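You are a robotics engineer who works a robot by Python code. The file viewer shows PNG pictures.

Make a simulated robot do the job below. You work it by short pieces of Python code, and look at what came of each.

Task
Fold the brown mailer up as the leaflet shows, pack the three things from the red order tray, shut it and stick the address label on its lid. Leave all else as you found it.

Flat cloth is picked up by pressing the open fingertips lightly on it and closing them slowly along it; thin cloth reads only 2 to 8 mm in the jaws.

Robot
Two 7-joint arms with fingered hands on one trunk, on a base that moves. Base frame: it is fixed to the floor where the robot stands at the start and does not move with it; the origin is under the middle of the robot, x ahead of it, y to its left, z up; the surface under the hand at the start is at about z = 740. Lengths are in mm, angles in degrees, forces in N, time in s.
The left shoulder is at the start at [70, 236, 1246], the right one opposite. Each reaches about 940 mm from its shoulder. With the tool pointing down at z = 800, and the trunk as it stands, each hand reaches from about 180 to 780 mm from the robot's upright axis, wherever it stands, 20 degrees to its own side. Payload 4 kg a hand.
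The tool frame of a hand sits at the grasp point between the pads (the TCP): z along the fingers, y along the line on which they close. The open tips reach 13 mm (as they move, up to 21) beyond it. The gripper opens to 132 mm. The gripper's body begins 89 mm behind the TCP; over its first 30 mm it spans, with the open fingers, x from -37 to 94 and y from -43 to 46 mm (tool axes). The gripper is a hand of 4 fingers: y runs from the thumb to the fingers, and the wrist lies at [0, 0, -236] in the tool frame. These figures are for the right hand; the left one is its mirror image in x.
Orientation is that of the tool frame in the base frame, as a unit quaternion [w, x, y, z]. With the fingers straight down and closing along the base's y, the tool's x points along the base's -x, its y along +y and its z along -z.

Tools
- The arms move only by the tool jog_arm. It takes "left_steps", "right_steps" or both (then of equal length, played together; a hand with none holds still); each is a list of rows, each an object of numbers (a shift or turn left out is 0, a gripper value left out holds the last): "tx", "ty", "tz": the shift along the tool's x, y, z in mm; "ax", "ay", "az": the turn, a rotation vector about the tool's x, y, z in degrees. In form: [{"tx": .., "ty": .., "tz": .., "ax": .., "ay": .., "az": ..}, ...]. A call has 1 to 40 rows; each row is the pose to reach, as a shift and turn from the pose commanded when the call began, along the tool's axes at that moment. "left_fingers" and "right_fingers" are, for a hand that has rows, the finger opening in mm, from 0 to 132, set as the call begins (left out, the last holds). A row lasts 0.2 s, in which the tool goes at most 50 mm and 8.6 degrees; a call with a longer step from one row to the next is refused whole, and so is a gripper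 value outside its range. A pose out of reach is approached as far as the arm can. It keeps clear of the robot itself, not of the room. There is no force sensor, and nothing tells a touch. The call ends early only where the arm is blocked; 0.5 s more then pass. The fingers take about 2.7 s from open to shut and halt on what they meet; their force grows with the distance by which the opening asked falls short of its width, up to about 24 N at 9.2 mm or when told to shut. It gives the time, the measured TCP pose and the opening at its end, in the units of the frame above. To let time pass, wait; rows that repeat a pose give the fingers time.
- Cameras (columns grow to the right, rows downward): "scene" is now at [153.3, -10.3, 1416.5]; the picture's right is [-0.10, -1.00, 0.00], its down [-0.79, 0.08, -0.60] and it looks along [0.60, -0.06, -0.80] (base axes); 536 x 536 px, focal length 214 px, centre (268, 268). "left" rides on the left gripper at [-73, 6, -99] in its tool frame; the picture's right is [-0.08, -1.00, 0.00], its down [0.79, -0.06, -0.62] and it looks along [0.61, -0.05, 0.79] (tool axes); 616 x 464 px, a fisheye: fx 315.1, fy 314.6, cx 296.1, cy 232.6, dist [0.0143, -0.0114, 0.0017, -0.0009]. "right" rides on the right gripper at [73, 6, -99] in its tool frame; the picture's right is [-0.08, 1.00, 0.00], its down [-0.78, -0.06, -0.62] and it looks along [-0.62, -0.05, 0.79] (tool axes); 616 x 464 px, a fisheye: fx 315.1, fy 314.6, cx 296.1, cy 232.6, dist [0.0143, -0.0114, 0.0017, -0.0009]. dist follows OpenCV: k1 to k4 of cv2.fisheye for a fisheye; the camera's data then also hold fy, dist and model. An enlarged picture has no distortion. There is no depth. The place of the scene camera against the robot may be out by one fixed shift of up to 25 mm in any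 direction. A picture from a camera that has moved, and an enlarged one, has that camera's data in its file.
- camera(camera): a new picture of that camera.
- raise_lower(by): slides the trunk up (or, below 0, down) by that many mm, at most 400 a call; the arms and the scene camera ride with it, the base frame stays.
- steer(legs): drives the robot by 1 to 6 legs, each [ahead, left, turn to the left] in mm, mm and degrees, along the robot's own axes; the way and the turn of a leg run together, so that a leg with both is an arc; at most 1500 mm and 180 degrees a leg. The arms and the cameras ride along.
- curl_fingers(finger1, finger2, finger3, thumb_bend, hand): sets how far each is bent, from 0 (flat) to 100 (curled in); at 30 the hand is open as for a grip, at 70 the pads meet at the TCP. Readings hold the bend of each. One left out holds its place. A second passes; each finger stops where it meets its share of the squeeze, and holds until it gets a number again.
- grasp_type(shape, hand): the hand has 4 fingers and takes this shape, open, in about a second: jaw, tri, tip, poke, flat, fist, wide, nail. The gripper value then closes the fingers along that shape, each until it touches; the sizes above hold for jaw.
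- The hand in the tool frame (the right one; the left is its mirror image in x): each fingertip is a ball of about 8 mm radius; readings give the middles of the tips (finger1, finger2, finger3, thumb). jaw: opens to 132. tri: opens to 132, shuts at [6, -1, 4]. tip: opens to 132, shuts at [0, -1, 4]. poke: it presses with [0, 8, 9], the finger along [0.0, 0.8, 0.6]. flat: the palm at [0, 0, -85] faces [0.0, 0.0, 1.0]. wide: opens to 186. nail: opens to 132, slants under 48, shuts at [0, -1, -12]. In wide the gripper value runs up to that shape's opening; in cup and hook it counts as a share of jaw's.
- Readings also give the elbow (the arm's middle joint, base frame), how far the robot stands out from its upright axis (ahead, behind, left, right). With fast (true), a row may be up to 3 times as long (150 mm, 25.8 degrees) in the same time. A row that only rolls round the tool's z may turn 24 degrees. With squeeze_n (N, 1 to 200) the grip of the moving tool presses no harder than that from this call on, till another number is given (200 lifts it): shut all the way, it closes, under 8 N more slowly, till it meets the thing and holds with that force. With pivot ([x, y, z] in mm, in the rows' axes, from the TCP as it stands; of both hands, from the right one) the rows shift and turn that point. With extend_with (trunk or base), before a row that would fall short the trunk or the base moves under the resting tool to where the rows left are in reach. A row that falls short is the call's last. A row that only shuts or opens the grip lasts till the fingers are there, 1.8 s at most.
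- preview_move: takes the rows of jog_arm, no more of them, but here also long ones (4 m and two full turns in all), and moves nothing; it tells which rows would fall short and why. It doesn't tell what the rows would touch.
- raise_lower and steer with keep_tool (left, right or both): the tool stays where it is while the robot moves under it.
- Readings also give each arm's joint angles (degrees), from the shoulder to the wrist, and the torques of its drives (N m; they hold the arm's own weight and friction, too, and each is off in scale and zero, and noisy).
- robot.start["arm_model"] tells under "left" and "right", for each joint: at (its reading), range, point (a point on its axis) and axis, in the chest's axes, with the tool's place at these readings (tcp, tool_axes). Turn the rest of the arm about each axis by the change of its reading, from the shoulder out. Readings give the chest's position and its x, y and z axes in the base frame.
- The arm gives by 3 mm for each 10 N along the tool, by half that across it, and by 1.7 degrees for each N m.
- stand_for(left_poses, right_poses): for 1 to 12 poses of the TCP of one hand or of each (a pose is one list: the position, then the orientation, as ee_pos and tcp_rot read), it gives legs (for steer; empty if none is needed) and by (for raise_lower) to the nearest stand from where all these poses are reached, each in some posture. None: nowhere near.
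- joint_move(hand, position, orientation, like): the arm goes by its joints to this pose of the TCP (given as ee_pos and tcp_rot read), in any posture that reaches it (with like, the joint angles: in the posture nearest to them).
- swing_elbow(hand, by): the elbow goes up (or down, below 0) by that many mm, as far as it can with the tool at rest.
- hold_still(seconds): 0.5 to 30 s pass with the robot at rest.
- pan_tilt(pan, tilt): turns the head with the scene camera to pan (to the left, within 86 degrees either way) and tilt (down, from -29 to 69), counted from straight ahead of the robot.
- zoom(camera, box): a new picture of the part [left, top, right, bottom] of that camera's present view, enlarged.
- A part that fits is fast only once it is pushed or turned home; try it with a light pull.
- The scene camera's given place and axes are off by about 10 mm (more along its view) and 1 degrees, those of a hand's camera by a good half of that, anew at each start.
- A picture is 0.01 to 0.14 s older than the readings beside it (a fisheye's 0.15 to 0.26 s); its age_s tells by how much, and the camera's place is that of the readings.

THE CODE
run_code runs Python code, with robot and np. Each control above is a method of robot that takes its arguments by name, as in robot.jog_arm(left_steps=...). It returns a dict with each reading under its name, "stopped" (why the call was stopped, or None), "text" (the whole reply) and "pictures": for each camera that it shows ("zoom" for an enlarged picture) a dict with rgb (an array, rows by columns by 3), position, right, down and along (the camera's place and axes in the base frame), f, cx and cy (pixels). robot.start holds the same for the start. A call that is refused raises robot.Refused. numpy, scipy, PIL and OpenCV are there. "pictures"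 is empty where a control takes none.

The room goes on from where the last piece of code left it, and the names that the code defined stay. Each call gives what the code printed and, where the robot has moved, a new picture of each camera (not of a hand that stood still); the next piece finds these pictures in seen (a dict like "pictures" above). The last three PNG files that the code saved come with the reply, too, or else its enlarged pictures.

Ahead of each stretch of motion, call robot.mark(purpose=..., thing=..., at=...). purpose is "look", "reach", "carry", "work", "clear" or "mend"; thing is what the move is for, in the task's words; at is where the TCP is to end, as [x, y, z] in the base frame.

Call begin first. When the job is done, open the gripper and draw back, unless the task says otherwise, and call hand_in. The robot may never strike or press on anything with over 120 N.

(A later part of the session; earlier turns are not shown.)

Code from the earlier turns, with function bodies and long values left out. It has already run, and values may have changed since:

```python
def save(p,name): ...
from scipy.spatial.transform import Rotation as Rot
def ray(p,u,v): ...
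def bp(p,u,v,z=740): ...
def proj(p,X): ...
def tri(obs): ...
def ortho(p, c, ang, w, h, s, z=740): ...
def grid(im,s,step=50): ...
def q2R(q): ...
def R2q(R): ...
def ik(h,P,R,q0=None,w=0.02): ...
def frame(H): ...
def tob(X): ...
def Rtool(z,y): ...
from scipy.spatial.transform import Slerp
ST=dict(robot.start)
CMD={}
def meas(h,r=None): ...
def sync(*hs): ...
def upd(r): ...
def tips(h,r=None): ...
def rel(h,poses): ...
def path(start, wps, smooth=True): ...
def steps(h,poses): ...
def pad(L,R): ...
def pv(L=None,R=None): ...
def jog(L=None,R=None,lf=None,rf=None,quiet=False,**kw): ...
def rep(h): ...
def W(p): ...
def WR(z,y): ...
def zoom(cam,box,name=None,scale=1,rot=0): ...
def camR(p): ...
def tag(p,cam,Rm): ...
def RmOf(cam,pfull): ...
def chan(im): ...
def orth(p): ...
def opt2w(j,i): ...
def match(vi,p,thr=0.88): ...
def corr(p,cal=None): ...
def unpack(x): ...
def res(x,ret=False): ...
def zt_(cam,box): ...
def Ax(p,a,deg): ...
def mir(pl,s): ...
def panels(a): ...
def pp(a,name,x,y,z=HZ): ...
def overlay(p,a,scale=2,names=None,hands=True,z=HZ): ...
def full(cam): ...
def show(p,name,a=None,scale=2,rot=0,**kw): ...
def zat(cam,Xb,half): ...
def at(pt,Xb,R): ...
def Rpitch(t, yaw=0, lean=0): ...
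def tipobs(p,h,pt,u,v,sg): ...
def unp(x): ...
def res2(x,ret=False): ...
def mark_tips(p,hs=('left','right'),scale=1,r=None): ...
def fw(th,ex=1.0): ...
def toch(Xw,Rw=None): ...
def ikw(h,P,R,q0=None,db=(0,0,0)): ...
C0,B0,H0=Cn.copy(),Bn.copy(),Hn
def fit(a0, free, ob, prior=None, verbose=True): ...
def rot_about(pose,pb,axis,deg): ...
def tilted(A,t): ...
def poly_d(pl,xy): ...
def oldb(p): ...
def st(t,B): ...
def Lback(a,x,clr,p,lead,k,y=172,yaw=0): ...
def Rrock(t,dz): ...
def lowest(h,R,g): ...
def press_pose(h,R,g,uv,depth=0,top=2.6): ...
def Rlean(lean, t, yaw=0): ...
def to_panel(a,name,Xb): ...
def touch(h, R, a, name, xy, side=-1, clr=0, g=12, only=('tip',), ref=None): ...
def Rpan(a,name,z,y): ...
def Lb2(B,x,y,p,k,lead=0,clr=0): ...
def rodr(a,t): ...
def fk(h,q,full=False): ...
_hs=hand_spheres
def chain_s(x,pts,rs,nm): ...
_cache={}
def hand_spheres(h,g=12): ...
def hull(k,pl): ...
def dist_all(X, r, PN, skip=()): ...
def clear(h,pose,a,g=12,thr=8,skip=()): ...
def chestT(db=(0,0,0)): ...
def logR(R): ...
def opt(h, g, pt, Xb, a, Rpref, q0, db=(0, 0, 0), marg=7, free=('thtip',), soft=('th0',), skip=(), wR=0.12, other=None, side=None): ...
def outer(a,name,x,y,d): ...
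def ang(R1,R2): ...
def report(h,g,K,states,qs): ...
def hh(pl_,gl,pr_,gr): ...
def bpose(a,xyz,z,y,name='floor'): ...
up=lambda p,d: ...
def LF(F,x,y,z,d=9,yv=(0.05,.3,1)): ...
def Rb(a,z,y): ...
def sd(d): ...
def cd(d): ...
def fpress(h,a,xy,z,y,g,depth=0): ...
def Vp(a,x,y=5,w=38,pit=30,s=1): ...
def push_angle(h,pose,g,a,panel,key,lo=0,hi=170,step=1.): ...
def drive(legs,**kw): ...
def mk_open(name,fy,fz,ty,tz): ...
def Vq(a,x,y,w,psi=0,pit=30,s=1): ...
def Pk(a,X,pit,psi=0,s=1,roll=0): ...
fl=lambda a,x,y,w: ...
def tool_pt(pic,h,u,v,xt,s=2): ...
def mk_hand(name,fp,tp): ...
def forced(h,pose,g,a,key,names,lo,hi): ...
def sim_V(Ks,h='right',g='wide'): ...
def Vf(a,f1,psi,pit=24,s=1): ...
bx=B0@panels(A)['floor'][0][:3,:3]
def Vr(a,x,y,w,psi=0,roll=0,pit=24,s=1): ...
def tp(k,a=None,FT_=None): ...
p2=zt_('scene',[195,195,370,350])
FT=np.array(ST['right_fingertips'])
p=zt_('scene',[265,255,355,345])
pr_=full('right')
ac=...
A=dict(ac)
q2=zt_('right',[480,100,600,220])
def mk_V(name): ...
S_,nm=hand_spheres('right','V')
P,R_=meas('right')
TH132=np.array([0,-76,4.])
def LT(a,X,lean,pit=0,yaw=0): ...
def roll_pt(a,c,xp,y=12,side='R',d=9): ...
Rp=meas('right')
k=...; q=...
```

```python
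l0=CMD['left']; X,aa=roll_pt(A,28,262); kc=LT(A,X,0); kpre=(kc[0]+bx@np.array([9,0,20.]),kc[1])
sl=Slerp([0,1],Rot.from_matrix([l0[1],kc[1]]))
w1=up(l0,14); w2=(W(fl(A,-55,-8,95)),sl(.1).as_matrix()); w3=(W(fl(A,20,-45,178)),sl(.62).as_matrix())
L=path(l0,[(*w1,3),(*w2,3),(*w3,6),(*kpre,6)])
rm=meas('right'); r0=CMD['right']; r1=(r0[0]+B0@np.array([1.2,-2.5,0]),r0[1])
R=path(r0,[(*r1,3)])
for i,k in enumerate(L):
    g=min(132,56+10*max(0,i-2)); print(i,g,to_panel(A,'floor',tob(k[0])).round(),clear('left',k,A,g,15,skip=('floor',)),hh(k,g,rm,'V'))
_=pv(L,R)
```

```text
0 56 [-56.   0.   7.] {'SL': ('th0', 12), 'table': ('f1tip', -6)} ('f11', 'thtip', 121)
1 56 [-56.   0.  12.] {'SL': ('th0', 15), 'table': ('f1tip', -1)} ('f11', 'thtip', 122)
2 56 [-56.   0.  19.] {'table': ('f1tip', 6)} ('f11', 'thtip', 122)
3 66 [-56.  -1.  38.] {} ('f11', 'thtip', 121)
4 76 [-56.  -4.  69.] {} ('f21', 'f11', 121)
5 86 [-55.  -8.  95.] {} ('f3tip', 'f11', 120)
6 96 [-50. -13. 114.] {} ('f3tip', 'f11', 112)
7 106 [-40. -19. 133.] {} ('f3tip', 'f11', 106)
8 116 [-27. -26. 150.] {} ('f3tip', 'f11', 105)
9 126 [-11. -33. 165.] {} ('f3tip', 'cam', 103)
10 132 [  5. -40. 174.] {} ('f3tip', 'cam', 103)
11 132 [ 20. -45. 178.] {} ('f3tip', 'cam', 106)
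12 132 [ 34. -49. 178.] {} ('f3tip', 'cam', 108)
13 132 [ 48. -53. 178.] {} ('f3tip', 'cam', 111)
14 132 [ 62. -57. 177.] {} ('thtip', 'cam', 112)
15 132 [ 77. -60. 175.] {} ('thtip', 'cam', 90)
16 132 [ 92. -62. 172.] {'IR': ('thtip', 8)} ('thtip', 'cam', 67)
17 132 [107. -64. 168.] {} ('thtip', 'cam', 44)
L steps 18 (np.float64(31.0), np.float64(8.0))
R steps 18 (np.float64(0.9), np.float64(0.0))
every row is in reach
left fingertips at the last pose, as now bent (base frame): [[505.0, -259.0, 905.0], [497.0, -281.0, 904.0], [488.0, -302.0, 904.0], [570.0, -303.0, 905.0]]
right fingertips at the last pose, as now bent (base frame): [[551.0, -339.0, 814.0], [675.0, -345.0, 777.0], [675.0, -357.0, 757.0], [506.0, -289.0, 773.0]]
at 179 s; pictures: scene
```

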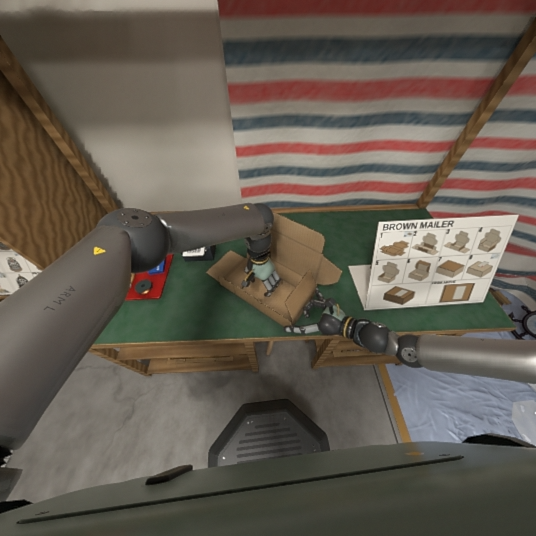

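```python
robot.mark(purpose='reach',thing='right inner panel of the mailer',at=kpre[0].round().tolist())
jog(path(l0,[(*up(l0,15),3),(*up(l0,30),1)]),R); FT=np.array(ST['right_fingertips']); print(tp(meas('right')))
p=zt_('scene',[265,255,355,345]); show(p,'a.png',A,2)
```

```text
left tcp [  6.9 155.9  34.2] err [-1.7  1.8 -0.8] rot err [-0.1  0.3  0.1] open 55.1 q [84, -4, -113, 57, -67, 7, 23] 
    tips [[20.7, 116.4, 29.0], [35.9, 135.3, 29.3], [49.8, 153.3, 29.2], [-22.7, 177.4, 31.3]] bend [53.0, 53.0, 53.0, 53.0]
right tcp [134.3  47.8  33.9] err [1.2 1.9 2.1] rot err [ 0.8  0.1 -0.1] open 60.5 q [32, 65, -93, 111, 21, 1, 137] 
    tips [[146.3, 11.2, 72.5], [177.2, 112.7, 31.9], [210.5, 117.2, 17.4], [84.8, -11.2, 31.8]] bend [100.0, 26.0, 2.0, 32.0]
[[141.2, -26.1, 72.2], [102.3, 72.6, 31.6], [125.7, 96.8, 17.1], [106.9, -81.9, 31.5]]
at 181 s; pictures: scene, left, a.png
```

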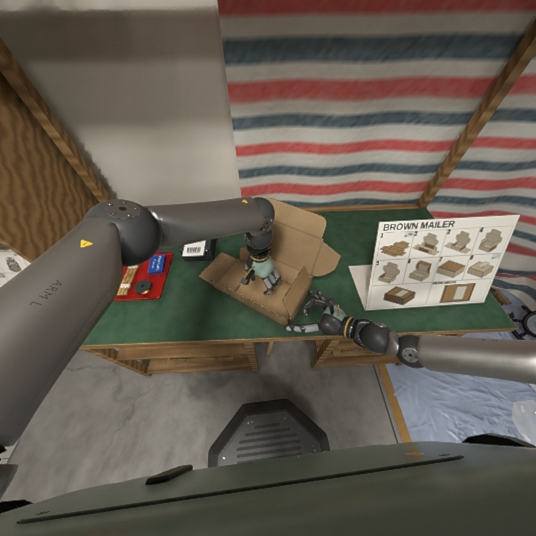

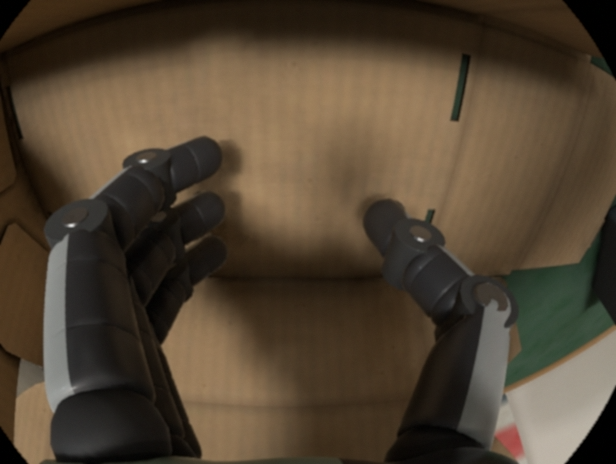

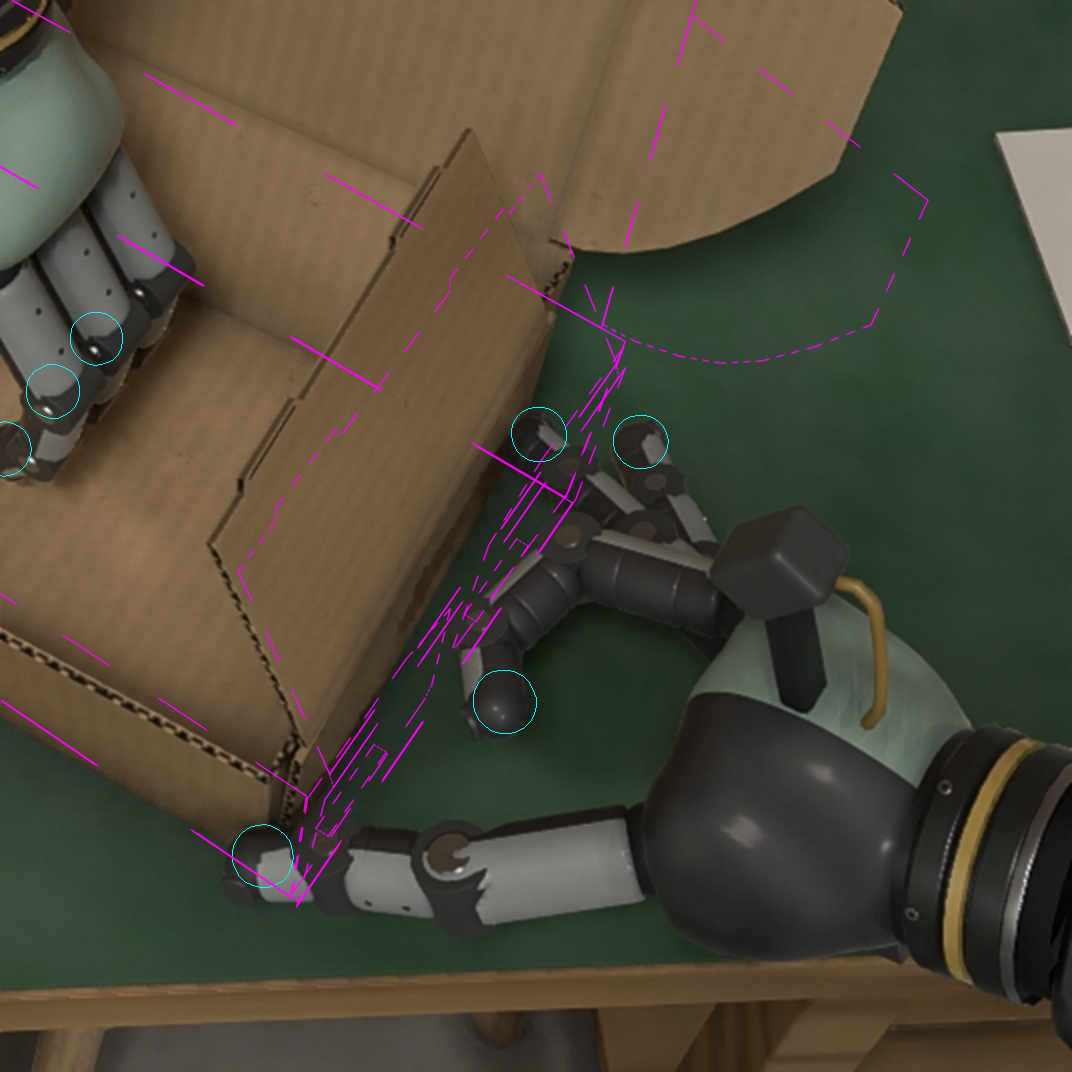

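```python
p2=zt_('scene',[170,180,360,350]); show(p2,'a.png',None,2)
p=zt_('scene',[265,255,355,345]); show(p,'b.png',None,2)
pr_=full('right'); show(pr_,'c.png',None,2); pl_=full('left')
```

```text
at 181 s; pictures: a.png, b.png, c.png
```

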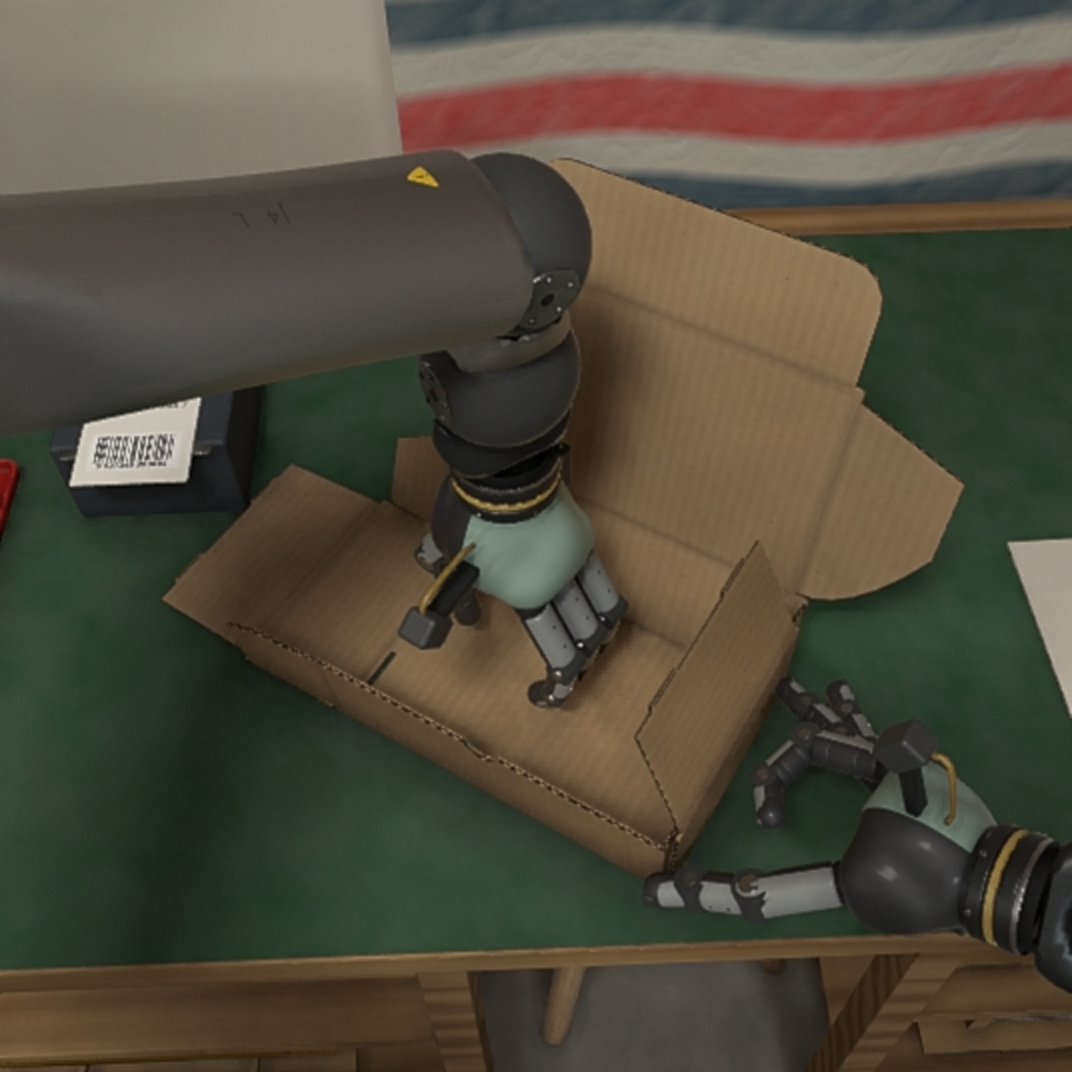

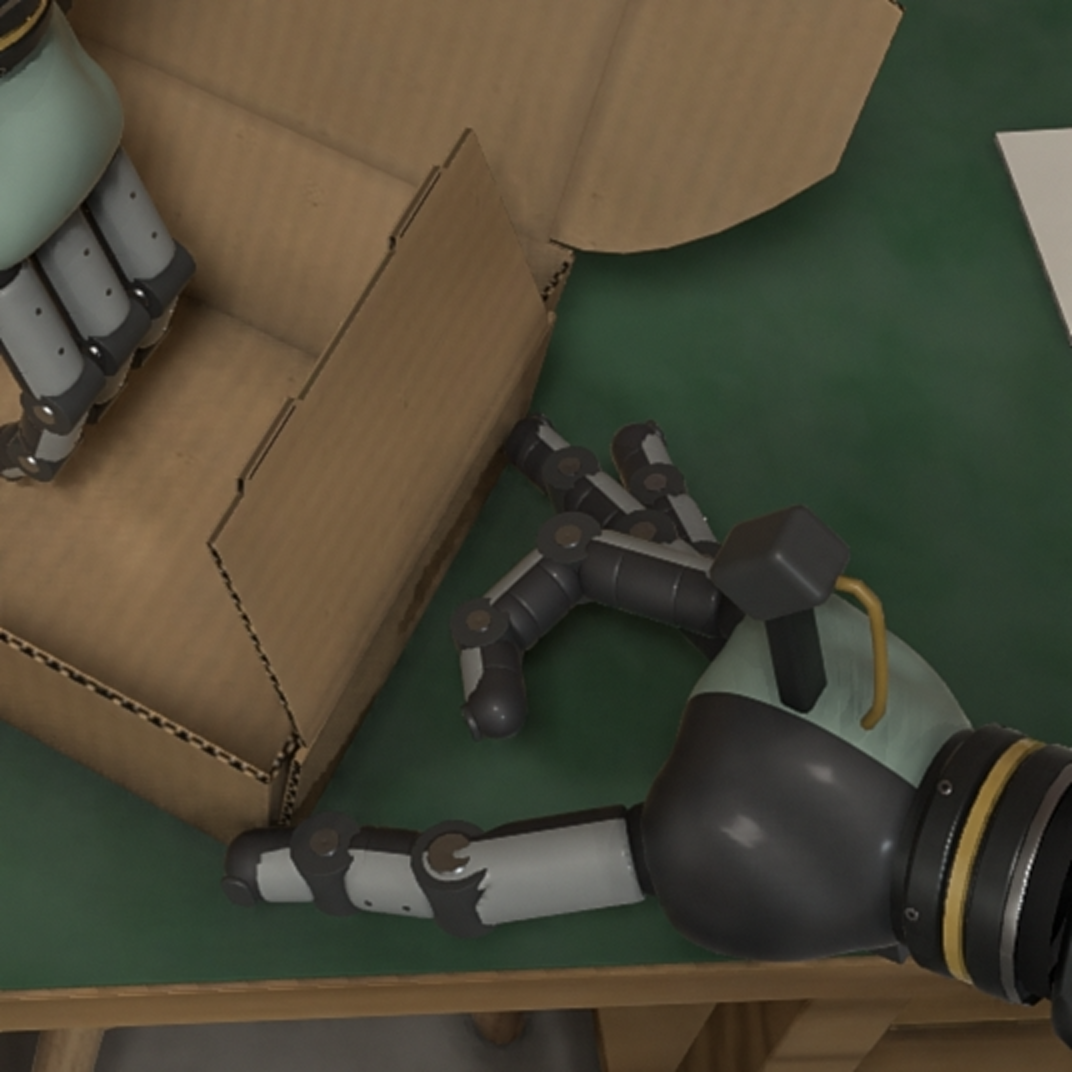

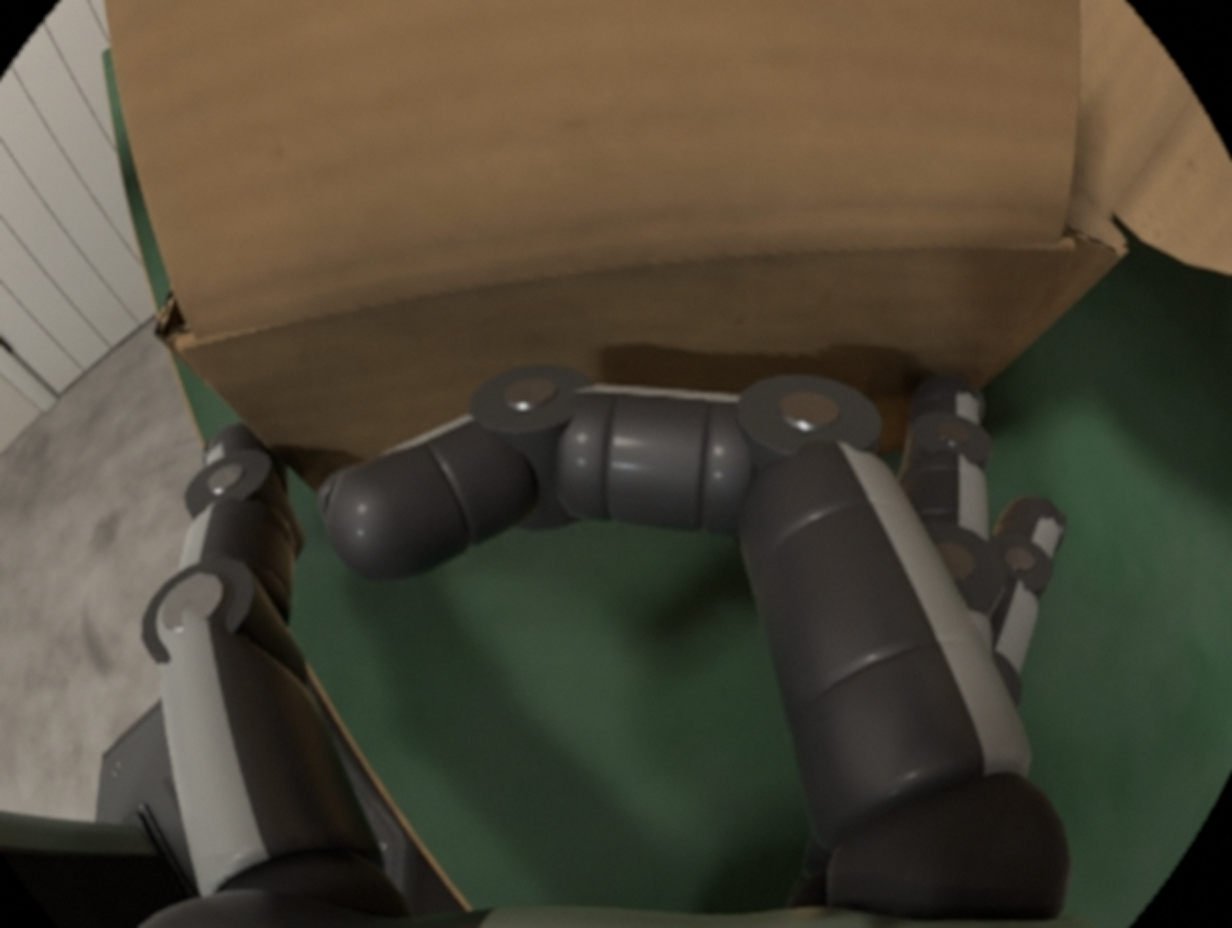

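```python
ac=fit(dict(A,u=38,v=125,yaw=-34,B=72,F=82),['u','v','yaw','SR','rR','F','B','lid'],[(p,2,'IR',272,70.5,468,129),(p,2,'IR',272,-70.5,211,544),(p,2,'SR',193,-77.5,299,755),(p,2,'eFR',114.5,-149,268,777),(p,2,'eBR',114.5,149.5,572,254),(p,2,'wR',172.5,271,901,11),(p,2,'wR',172.5,215,835,171),(pr_,2,'SR',193,77.5,1072,243),(pr_,2,'SR',193,-77.5,180,346),(p2,2,'IL',-272,-70.5,163,599),(p2,2,'IL',-272,70.5,293,464),(p2,2,'eFL',-186.5,-133,229,626)],prior={'lid':2})
for u,v in ((69,486),(186,484)): print('label',tob(bp(corr(p2),(u+.5)/2-.5,(v+.5)/2-.5,C0[2]+72)).round(1))
for u,v in ((88,517),(243,510)): print('disp',tob(bp(corr(p2),(u+.5)/2-.5,(v+.5)/2-.5,C0[2]+0)).round(1), to_panel(ac,'floor',tob(bp(corr(p2),(u+.5)/2-.5,(v+.5)/2-.5,C0[2]+0))).round(1))
print(tp(meas('right'),ac))
q=zt_('scene',[195,245,235,285]); show(q,'a.png',ac,2)
```

```text
{'u': 34.3, 'v': 126.2, 'yaw': -33.1, 'SR': 87.1, 'rR': 18.5, 'F': 82.1, 'B': 68.0, 'lid': 10.3} res [0.5, 0.7, 2.0, 1.4, 0.4, 0.3, 0.7, 0.9, 1.0, 1.3, 1.0, 2.8]
label [-282.7  260.9   72. ]
label [-205.8  259.    72. ]
disp [-299.   292.8    0. ] [-3.702e+02 -4.250e+01 -3.000e-01]
disp [-187.8  294.1    0. ] [-277.8   19.4   -0.3]
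[[156.7, -35.2, 72.2], [127.0, 66.7, 31.6], [152.5, 88.7, 17.1], [117.3, -87.5, 31.5]]
at 181 s; pictures: a.png
```

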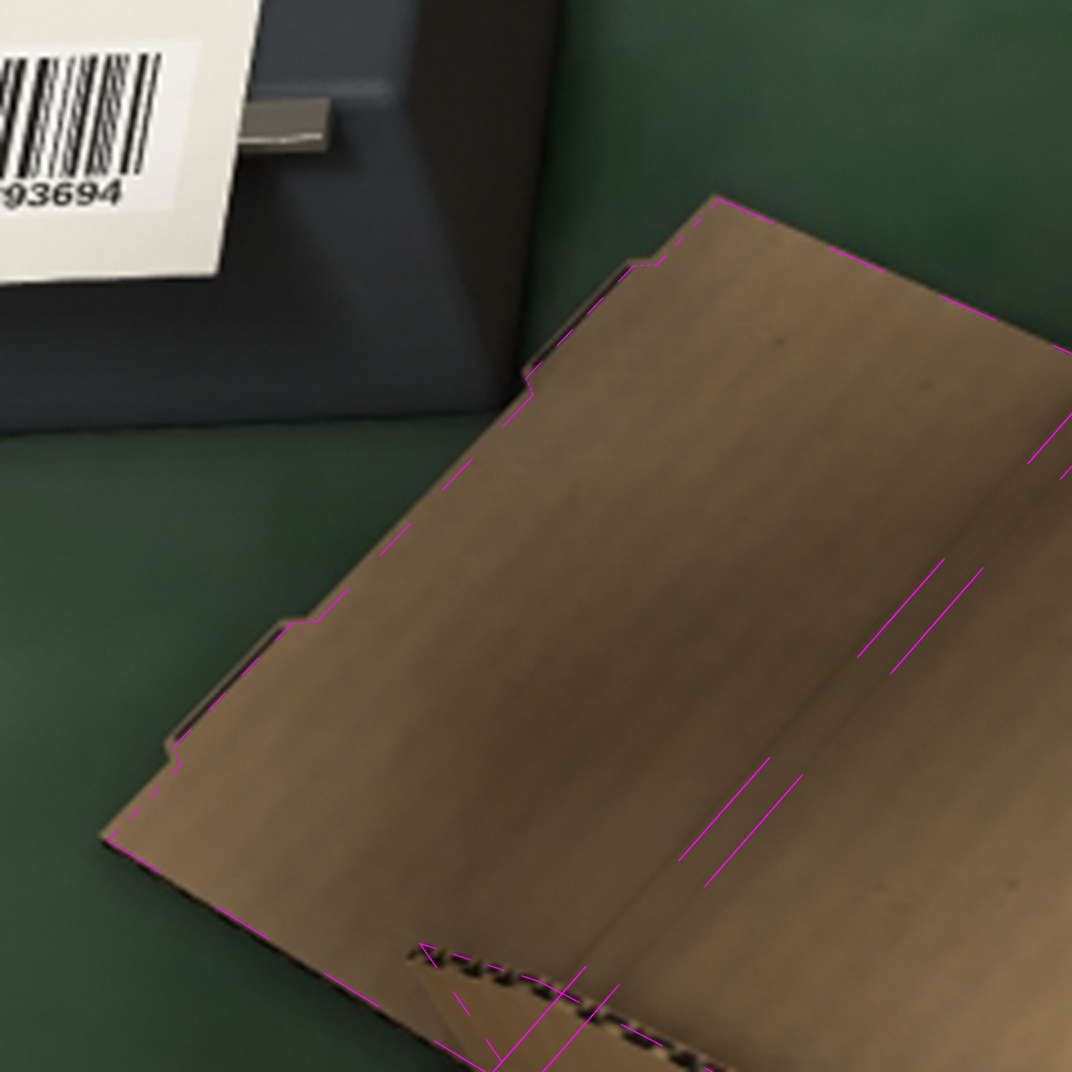

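```python
A=dict(ac); bx=B0@panels(A)['floor'][0][:3,:3]
l0=CMD['left']; X,aa=roll_pt(dict(A,SR=88.5),32,261,y=14); kc=LT(A,X,0); kpre=(kc[0]+bx@np.array([15,0,12.]),kc[1])
sl=Slerp([0,1],Rot.from_matrix([l0[1],kc[1]]))
w2=(W(fl(A,-35,-14,100)),sl(.1).as_matrix()); w3=(W(fl(A,25,-45,182)),sl(.62).as_matrix()); w4=(kpre[0]+bx@np.array([-8,0,22.]),kc[1])
L=path(l0,[(*w2,3),(*w3,6),(*w4,5),(*kpre,2),(*kc,3)]); rm=meas('right')
for i,k in enumerate(L):
    g=min(132,56+10*i); print(i,g,to_panel(A,'floor',tob(k[0])).round(),clear('left',k,A,g,15,skip=('floor',)),hh(k,g,rm,'V'))
print(steps('left',L))
jog(L,None,lf=132)
p=zt_('scene',[255,245,355,345]); show(p,'a.png',aa,2)
pl_=full('left'); show(pl_,'b.png',aa,2)
```

```text
0 56 [-37.   1.  59.] {} ('f11', 'thtip', 123)
1 66 [-36.  -7.  81.] {} ('f31', 'f11', 123)
2 76 [-35. -14. 100.] {} ('f30', 'f11', 120)
3 86 [-31. -21. 118.] {} ('f3tip', 'f11', 115)
4 96 [-23. -27. 137.] {} ('f3tip', 'f11', 112)
5 106 [-13. -32. 154.] {} ('f3tip', 'f11', 113)
6 116 [ -1. -36. 168.] {} ('f3tip', 'cam', 113)
7 126 [ 12. -41. 178.] {} ('f3tip', 'cam', 111)
8 132 [ 25. -45. 182.] {} ('f3tip', 'cam', 113)
9 132 [ 40. -50. 182.] {} ('f3tip', 'cam', 114)
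10 132 [ 58. -54. 182.] {} ('f3tip', 'cam', 114)
11 132 [ 76. -58. 181.] {} ('thtip', 'cam', 112)
12 132 [ 92. -61. 181.] {} ('thtip', 'cam', 88)
13 132 [102. -62. 180.] {} ('thtip', 'cam', 71)
14 132 [107. -62. 170.] {} ('thtip', 'cam', 63)
15 132 [110. -62. 158.] {'IR': ('thtip', 13)} ('thtip', 'cam', 59)
16 132 [108. -62. 152.] {'IR': ('thtip', 9)} ('th0', 'cam', 60)
17 132 [103. -62. 148.] {'IR': ('thtip', 2)} ('th0', 'cam', 64)
18 132 [ 95. -62. 146.] {'IR': ('thtip', -6)} ('th0', 'cam', 72)
(np.float64(25.3), np.float64(7.5))
left tcp [ 78.3  22.1 145.9] err [-1.5 -0.4 -0.3] rot err [0.  0.3 0.2] open 131.9 q [104, -6, -114, 94, -64, 12, -27] 
    tips [[18.6, -27.4, 140.1], [38.7, -40.7, 140.8], [57.1, -52.5, 140.4], [119.7, 85.9, 141.5]] bend [30.0, 30.0, 30.0, 30.0]
at 186 s; pictures: scene, left, a.png, b.png
```

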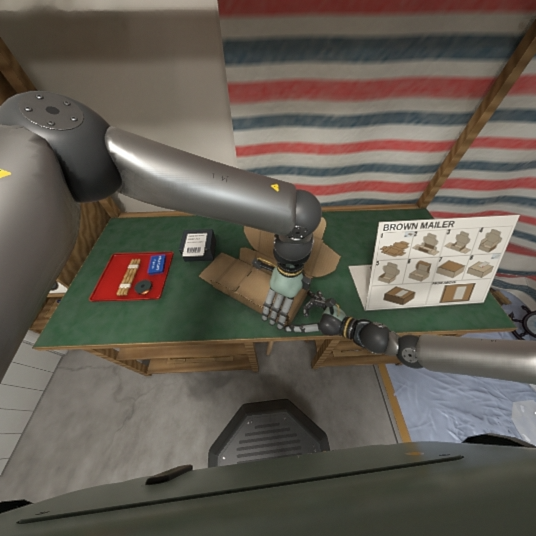

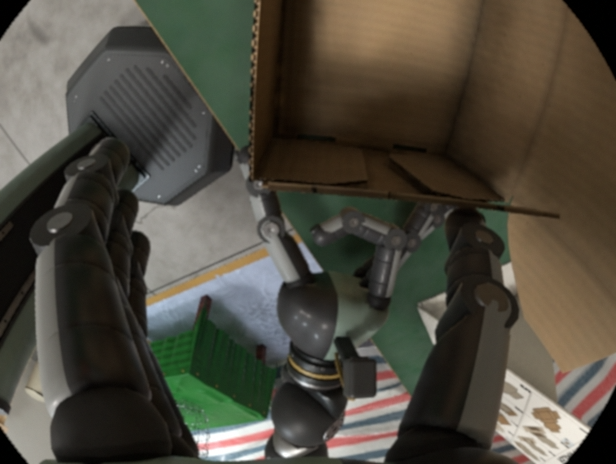

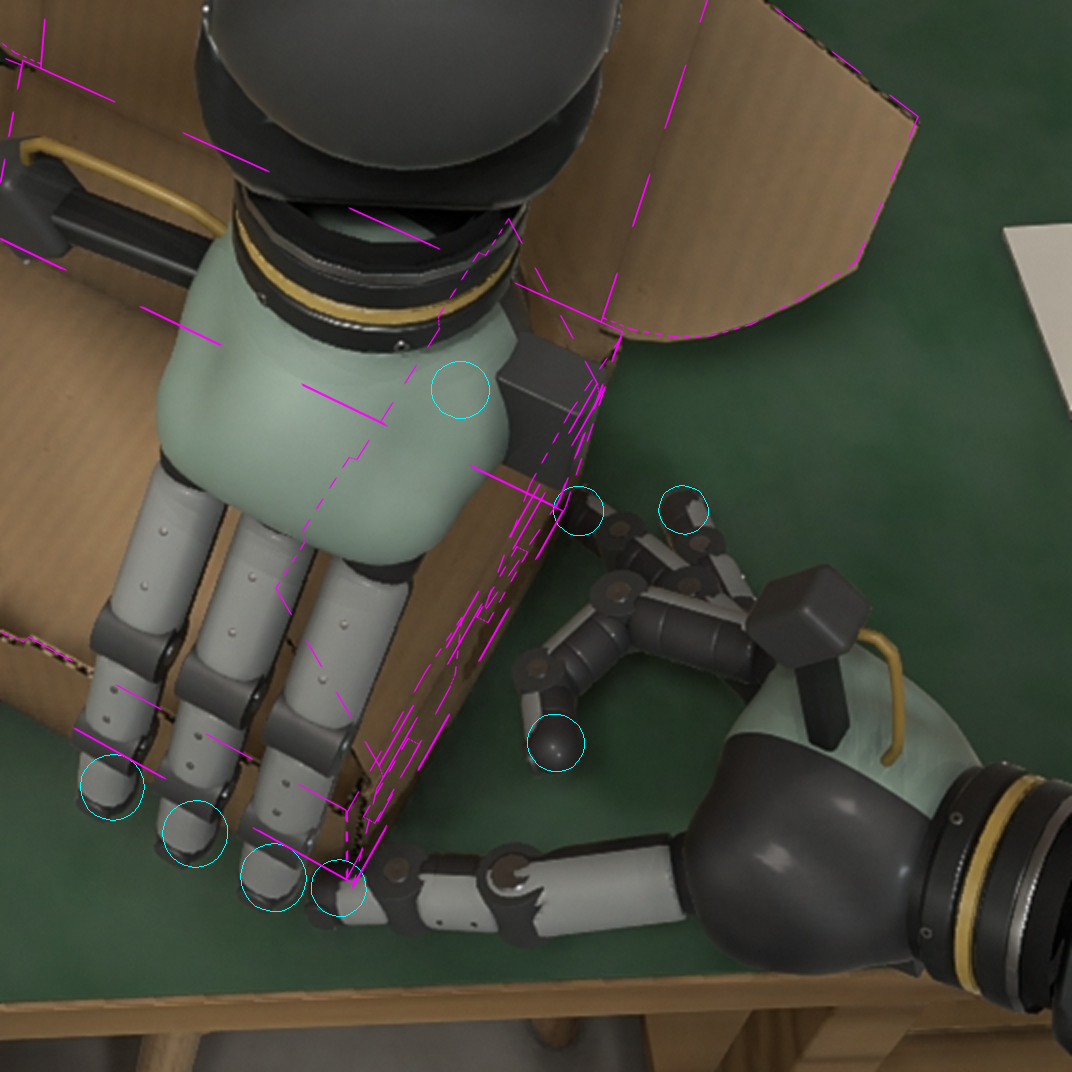

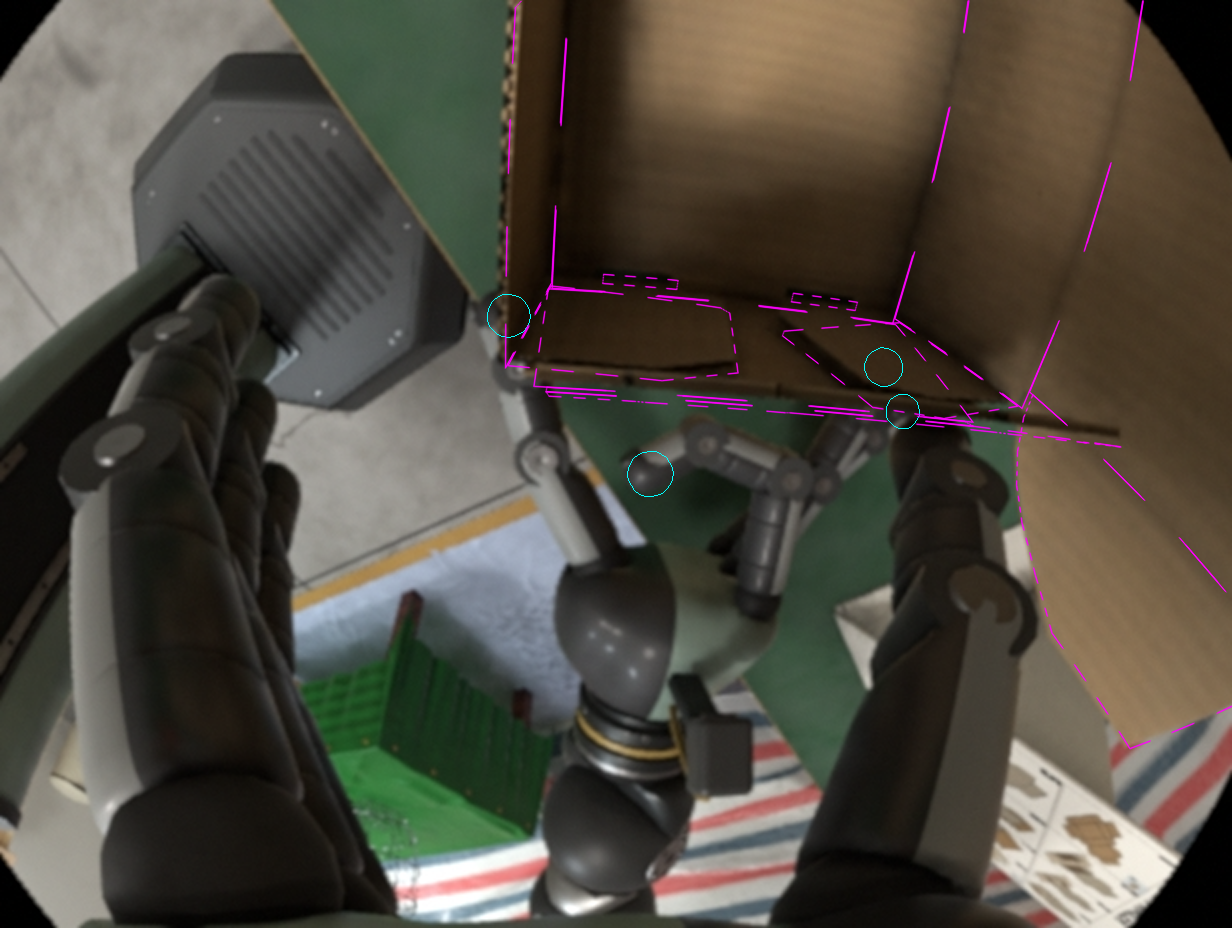

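```python
robot.mark(purpose='mend',thing='grip on the front and back walls of the mailer',at=Vr(A,109,0,31)[0].round().tolist())
upd(robot.curl_fingers(finger2=0,finger3=0,thumb_bend=0,hand='right')); FT=np.array(ST['right_fingertips']); print(FT.tolist(),tp(meas('right')))
pl_=full('left'); show(pl_,'b.png',aa,2)
p=zt_('scene',[255,245,355,345]); show(p,'a.png',aa,2)
```

```text
[[23.0, -21.3, -44.6], [-0.2, 104.7, -12.8], [-22.4, 103.6, -12.6], [1.0, -97.0, -9.4]] [[155.9, -37.4, 72.2], [145.0, 89.8, 38.9], [153.6, 88.2, 18.4], [127.1, -111.1, 37.5]]
at 188 s; pictures: scene, right, b.png, a.png
```

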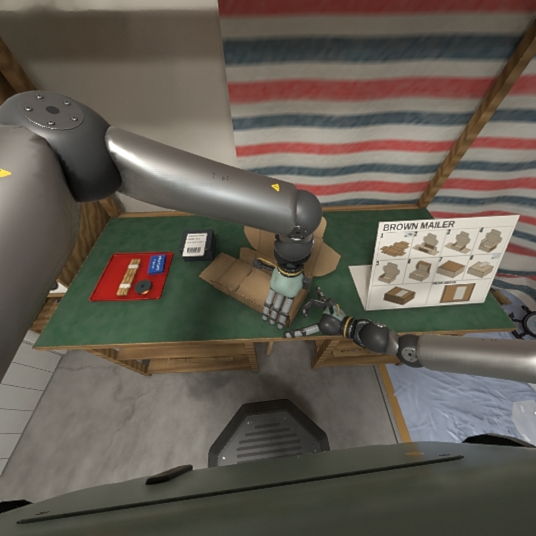

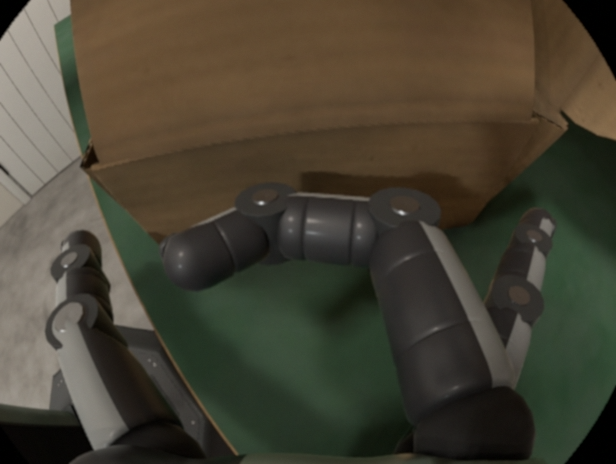

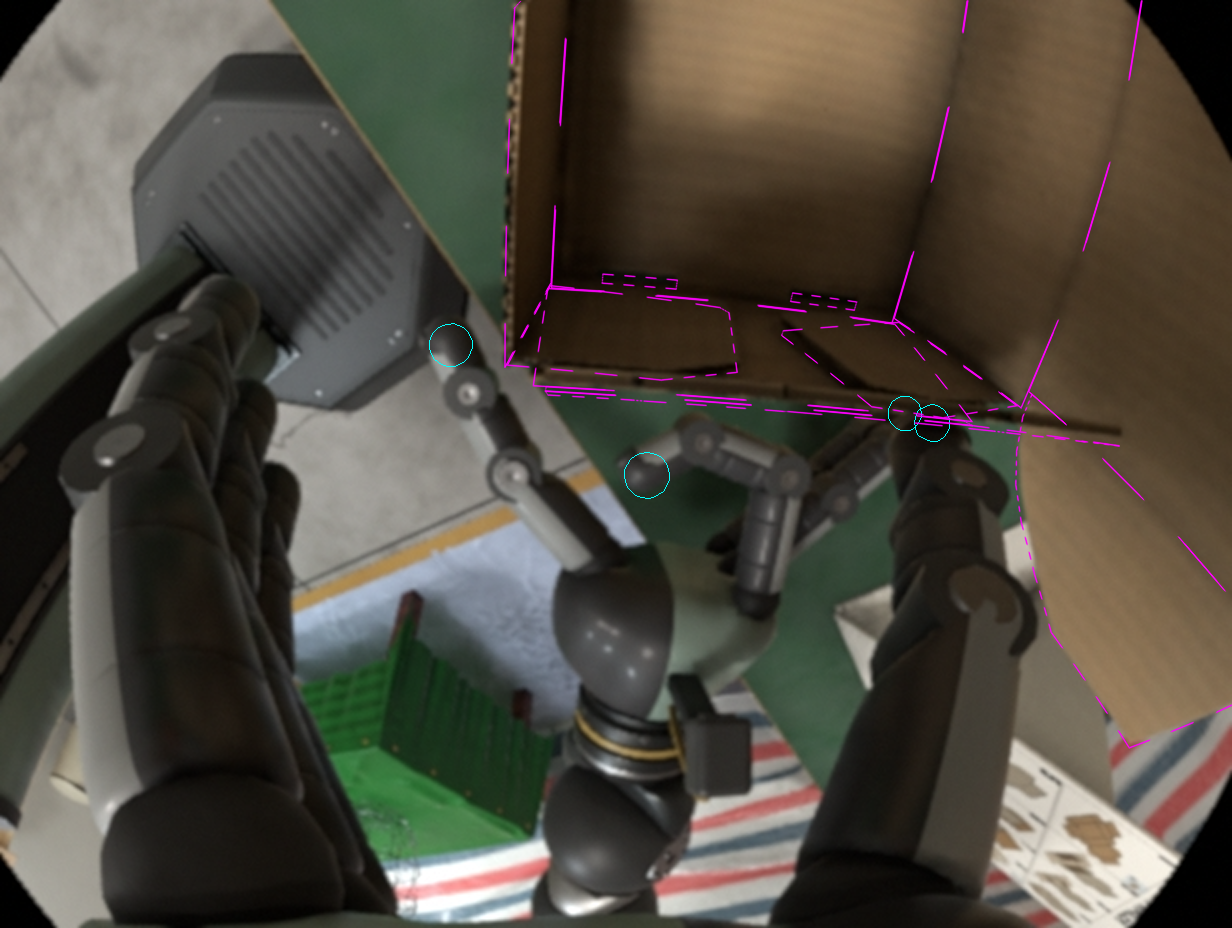

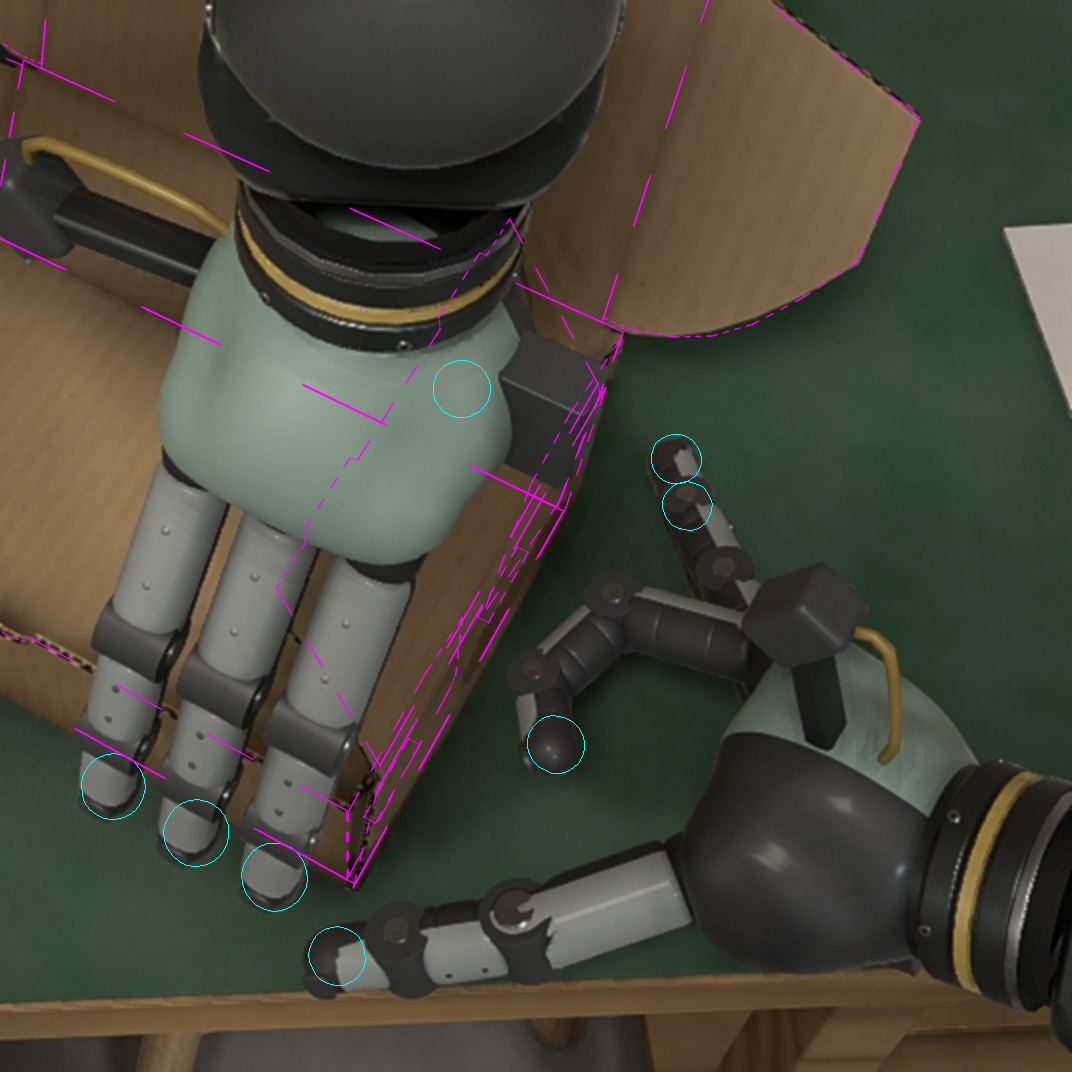

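```python
K=[Vr(A,126,3,31,1,0),Vr(A,109.5,4,31,1.5,0)]
for k in K: print(tp(k),hh(meas('left'),132,k,'V'))
jog(None,path(CMD['right'],[(*K[0],3),(*K[1],3)])); print(tp(meas('right')))
upd(robot.curl_fingers(finger2=22,thumb_bend=12,hand='right')); upd(robot.hold_still(seconds=0.6)); rep('right'); FT=np.array(ST['right_fingertips']); print(FT.tolist(),tp(meas('right')))
ab=dict(aa,F=86,B=84)
pl_=full('left'); show(pl_,'b.png',ab,2)
p=zt_('scene',[255,245,355,345]); show(p,'a.png',ab,2)
pr_=full('right'); show(pr_,'c.png',ab,2)
```

```text
[[157.8, -17.7, 70.2], [135.9, 107.9, 36.0], [144.8, 106.9, 15.7], [135.9, -93.8, 35.7]] ('th0', 'cam', 68)
[[141.4, -16.5, 70.2], [118.5, 109.0, 36.0], [127.4, 108.1, 15.7], [120.2, -92.8, 35.7]] ('th0', 'cam', 52)
right tcp [127.6  69.4  32.9] err [-0.6 -0.3  1.6] rot err [0.3 0.2 0.6] open 70.7 q [36, 63, -91, 105, 12, 8, 139] 
    tips [[143.2, 34.4, 71.7], [191.7, 153.0, 38.1], [198.6, 147.7, 17.7], [84.6, -17.1, 35.8]] bend [100.0, 0.0, 0.0, 30.0]
[[141.5, -16.9, 71.5], [117.2, 108.4, 37.8], [125.9, 107.7, 17.4], [120.8, -93.3, 37.0]]
right tcp [127.2  68.   33.1] err [-1.  -1.8  1.8] rot err [0.3 0.1 0.7] open 66.9 q [37, 63, -92, 105, 12, 8, 139] 
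    tips [[142.9, 33.0, 72.0], [173.0, 142.2, 33.1], [198.0, 146.4, 18.0], [84.1, -10.0, 34.0]] bend [100.0, 18.0, 0.0, 25.0]
[[23.0, -21.9, -44.4], [-0.7, 87.2, -1.0], [-22.4, 103.6, -12.6], [-0.1, -89.0, -3.2]] [[141.9, -18.8, 71.7], [107.4, 89.1, 32.8], [126.1, 106.3, 17.7], [116.1, -86.9, 33.7]]
at 191 s; pictures: scene, right, b.png, a.png, c.png
```

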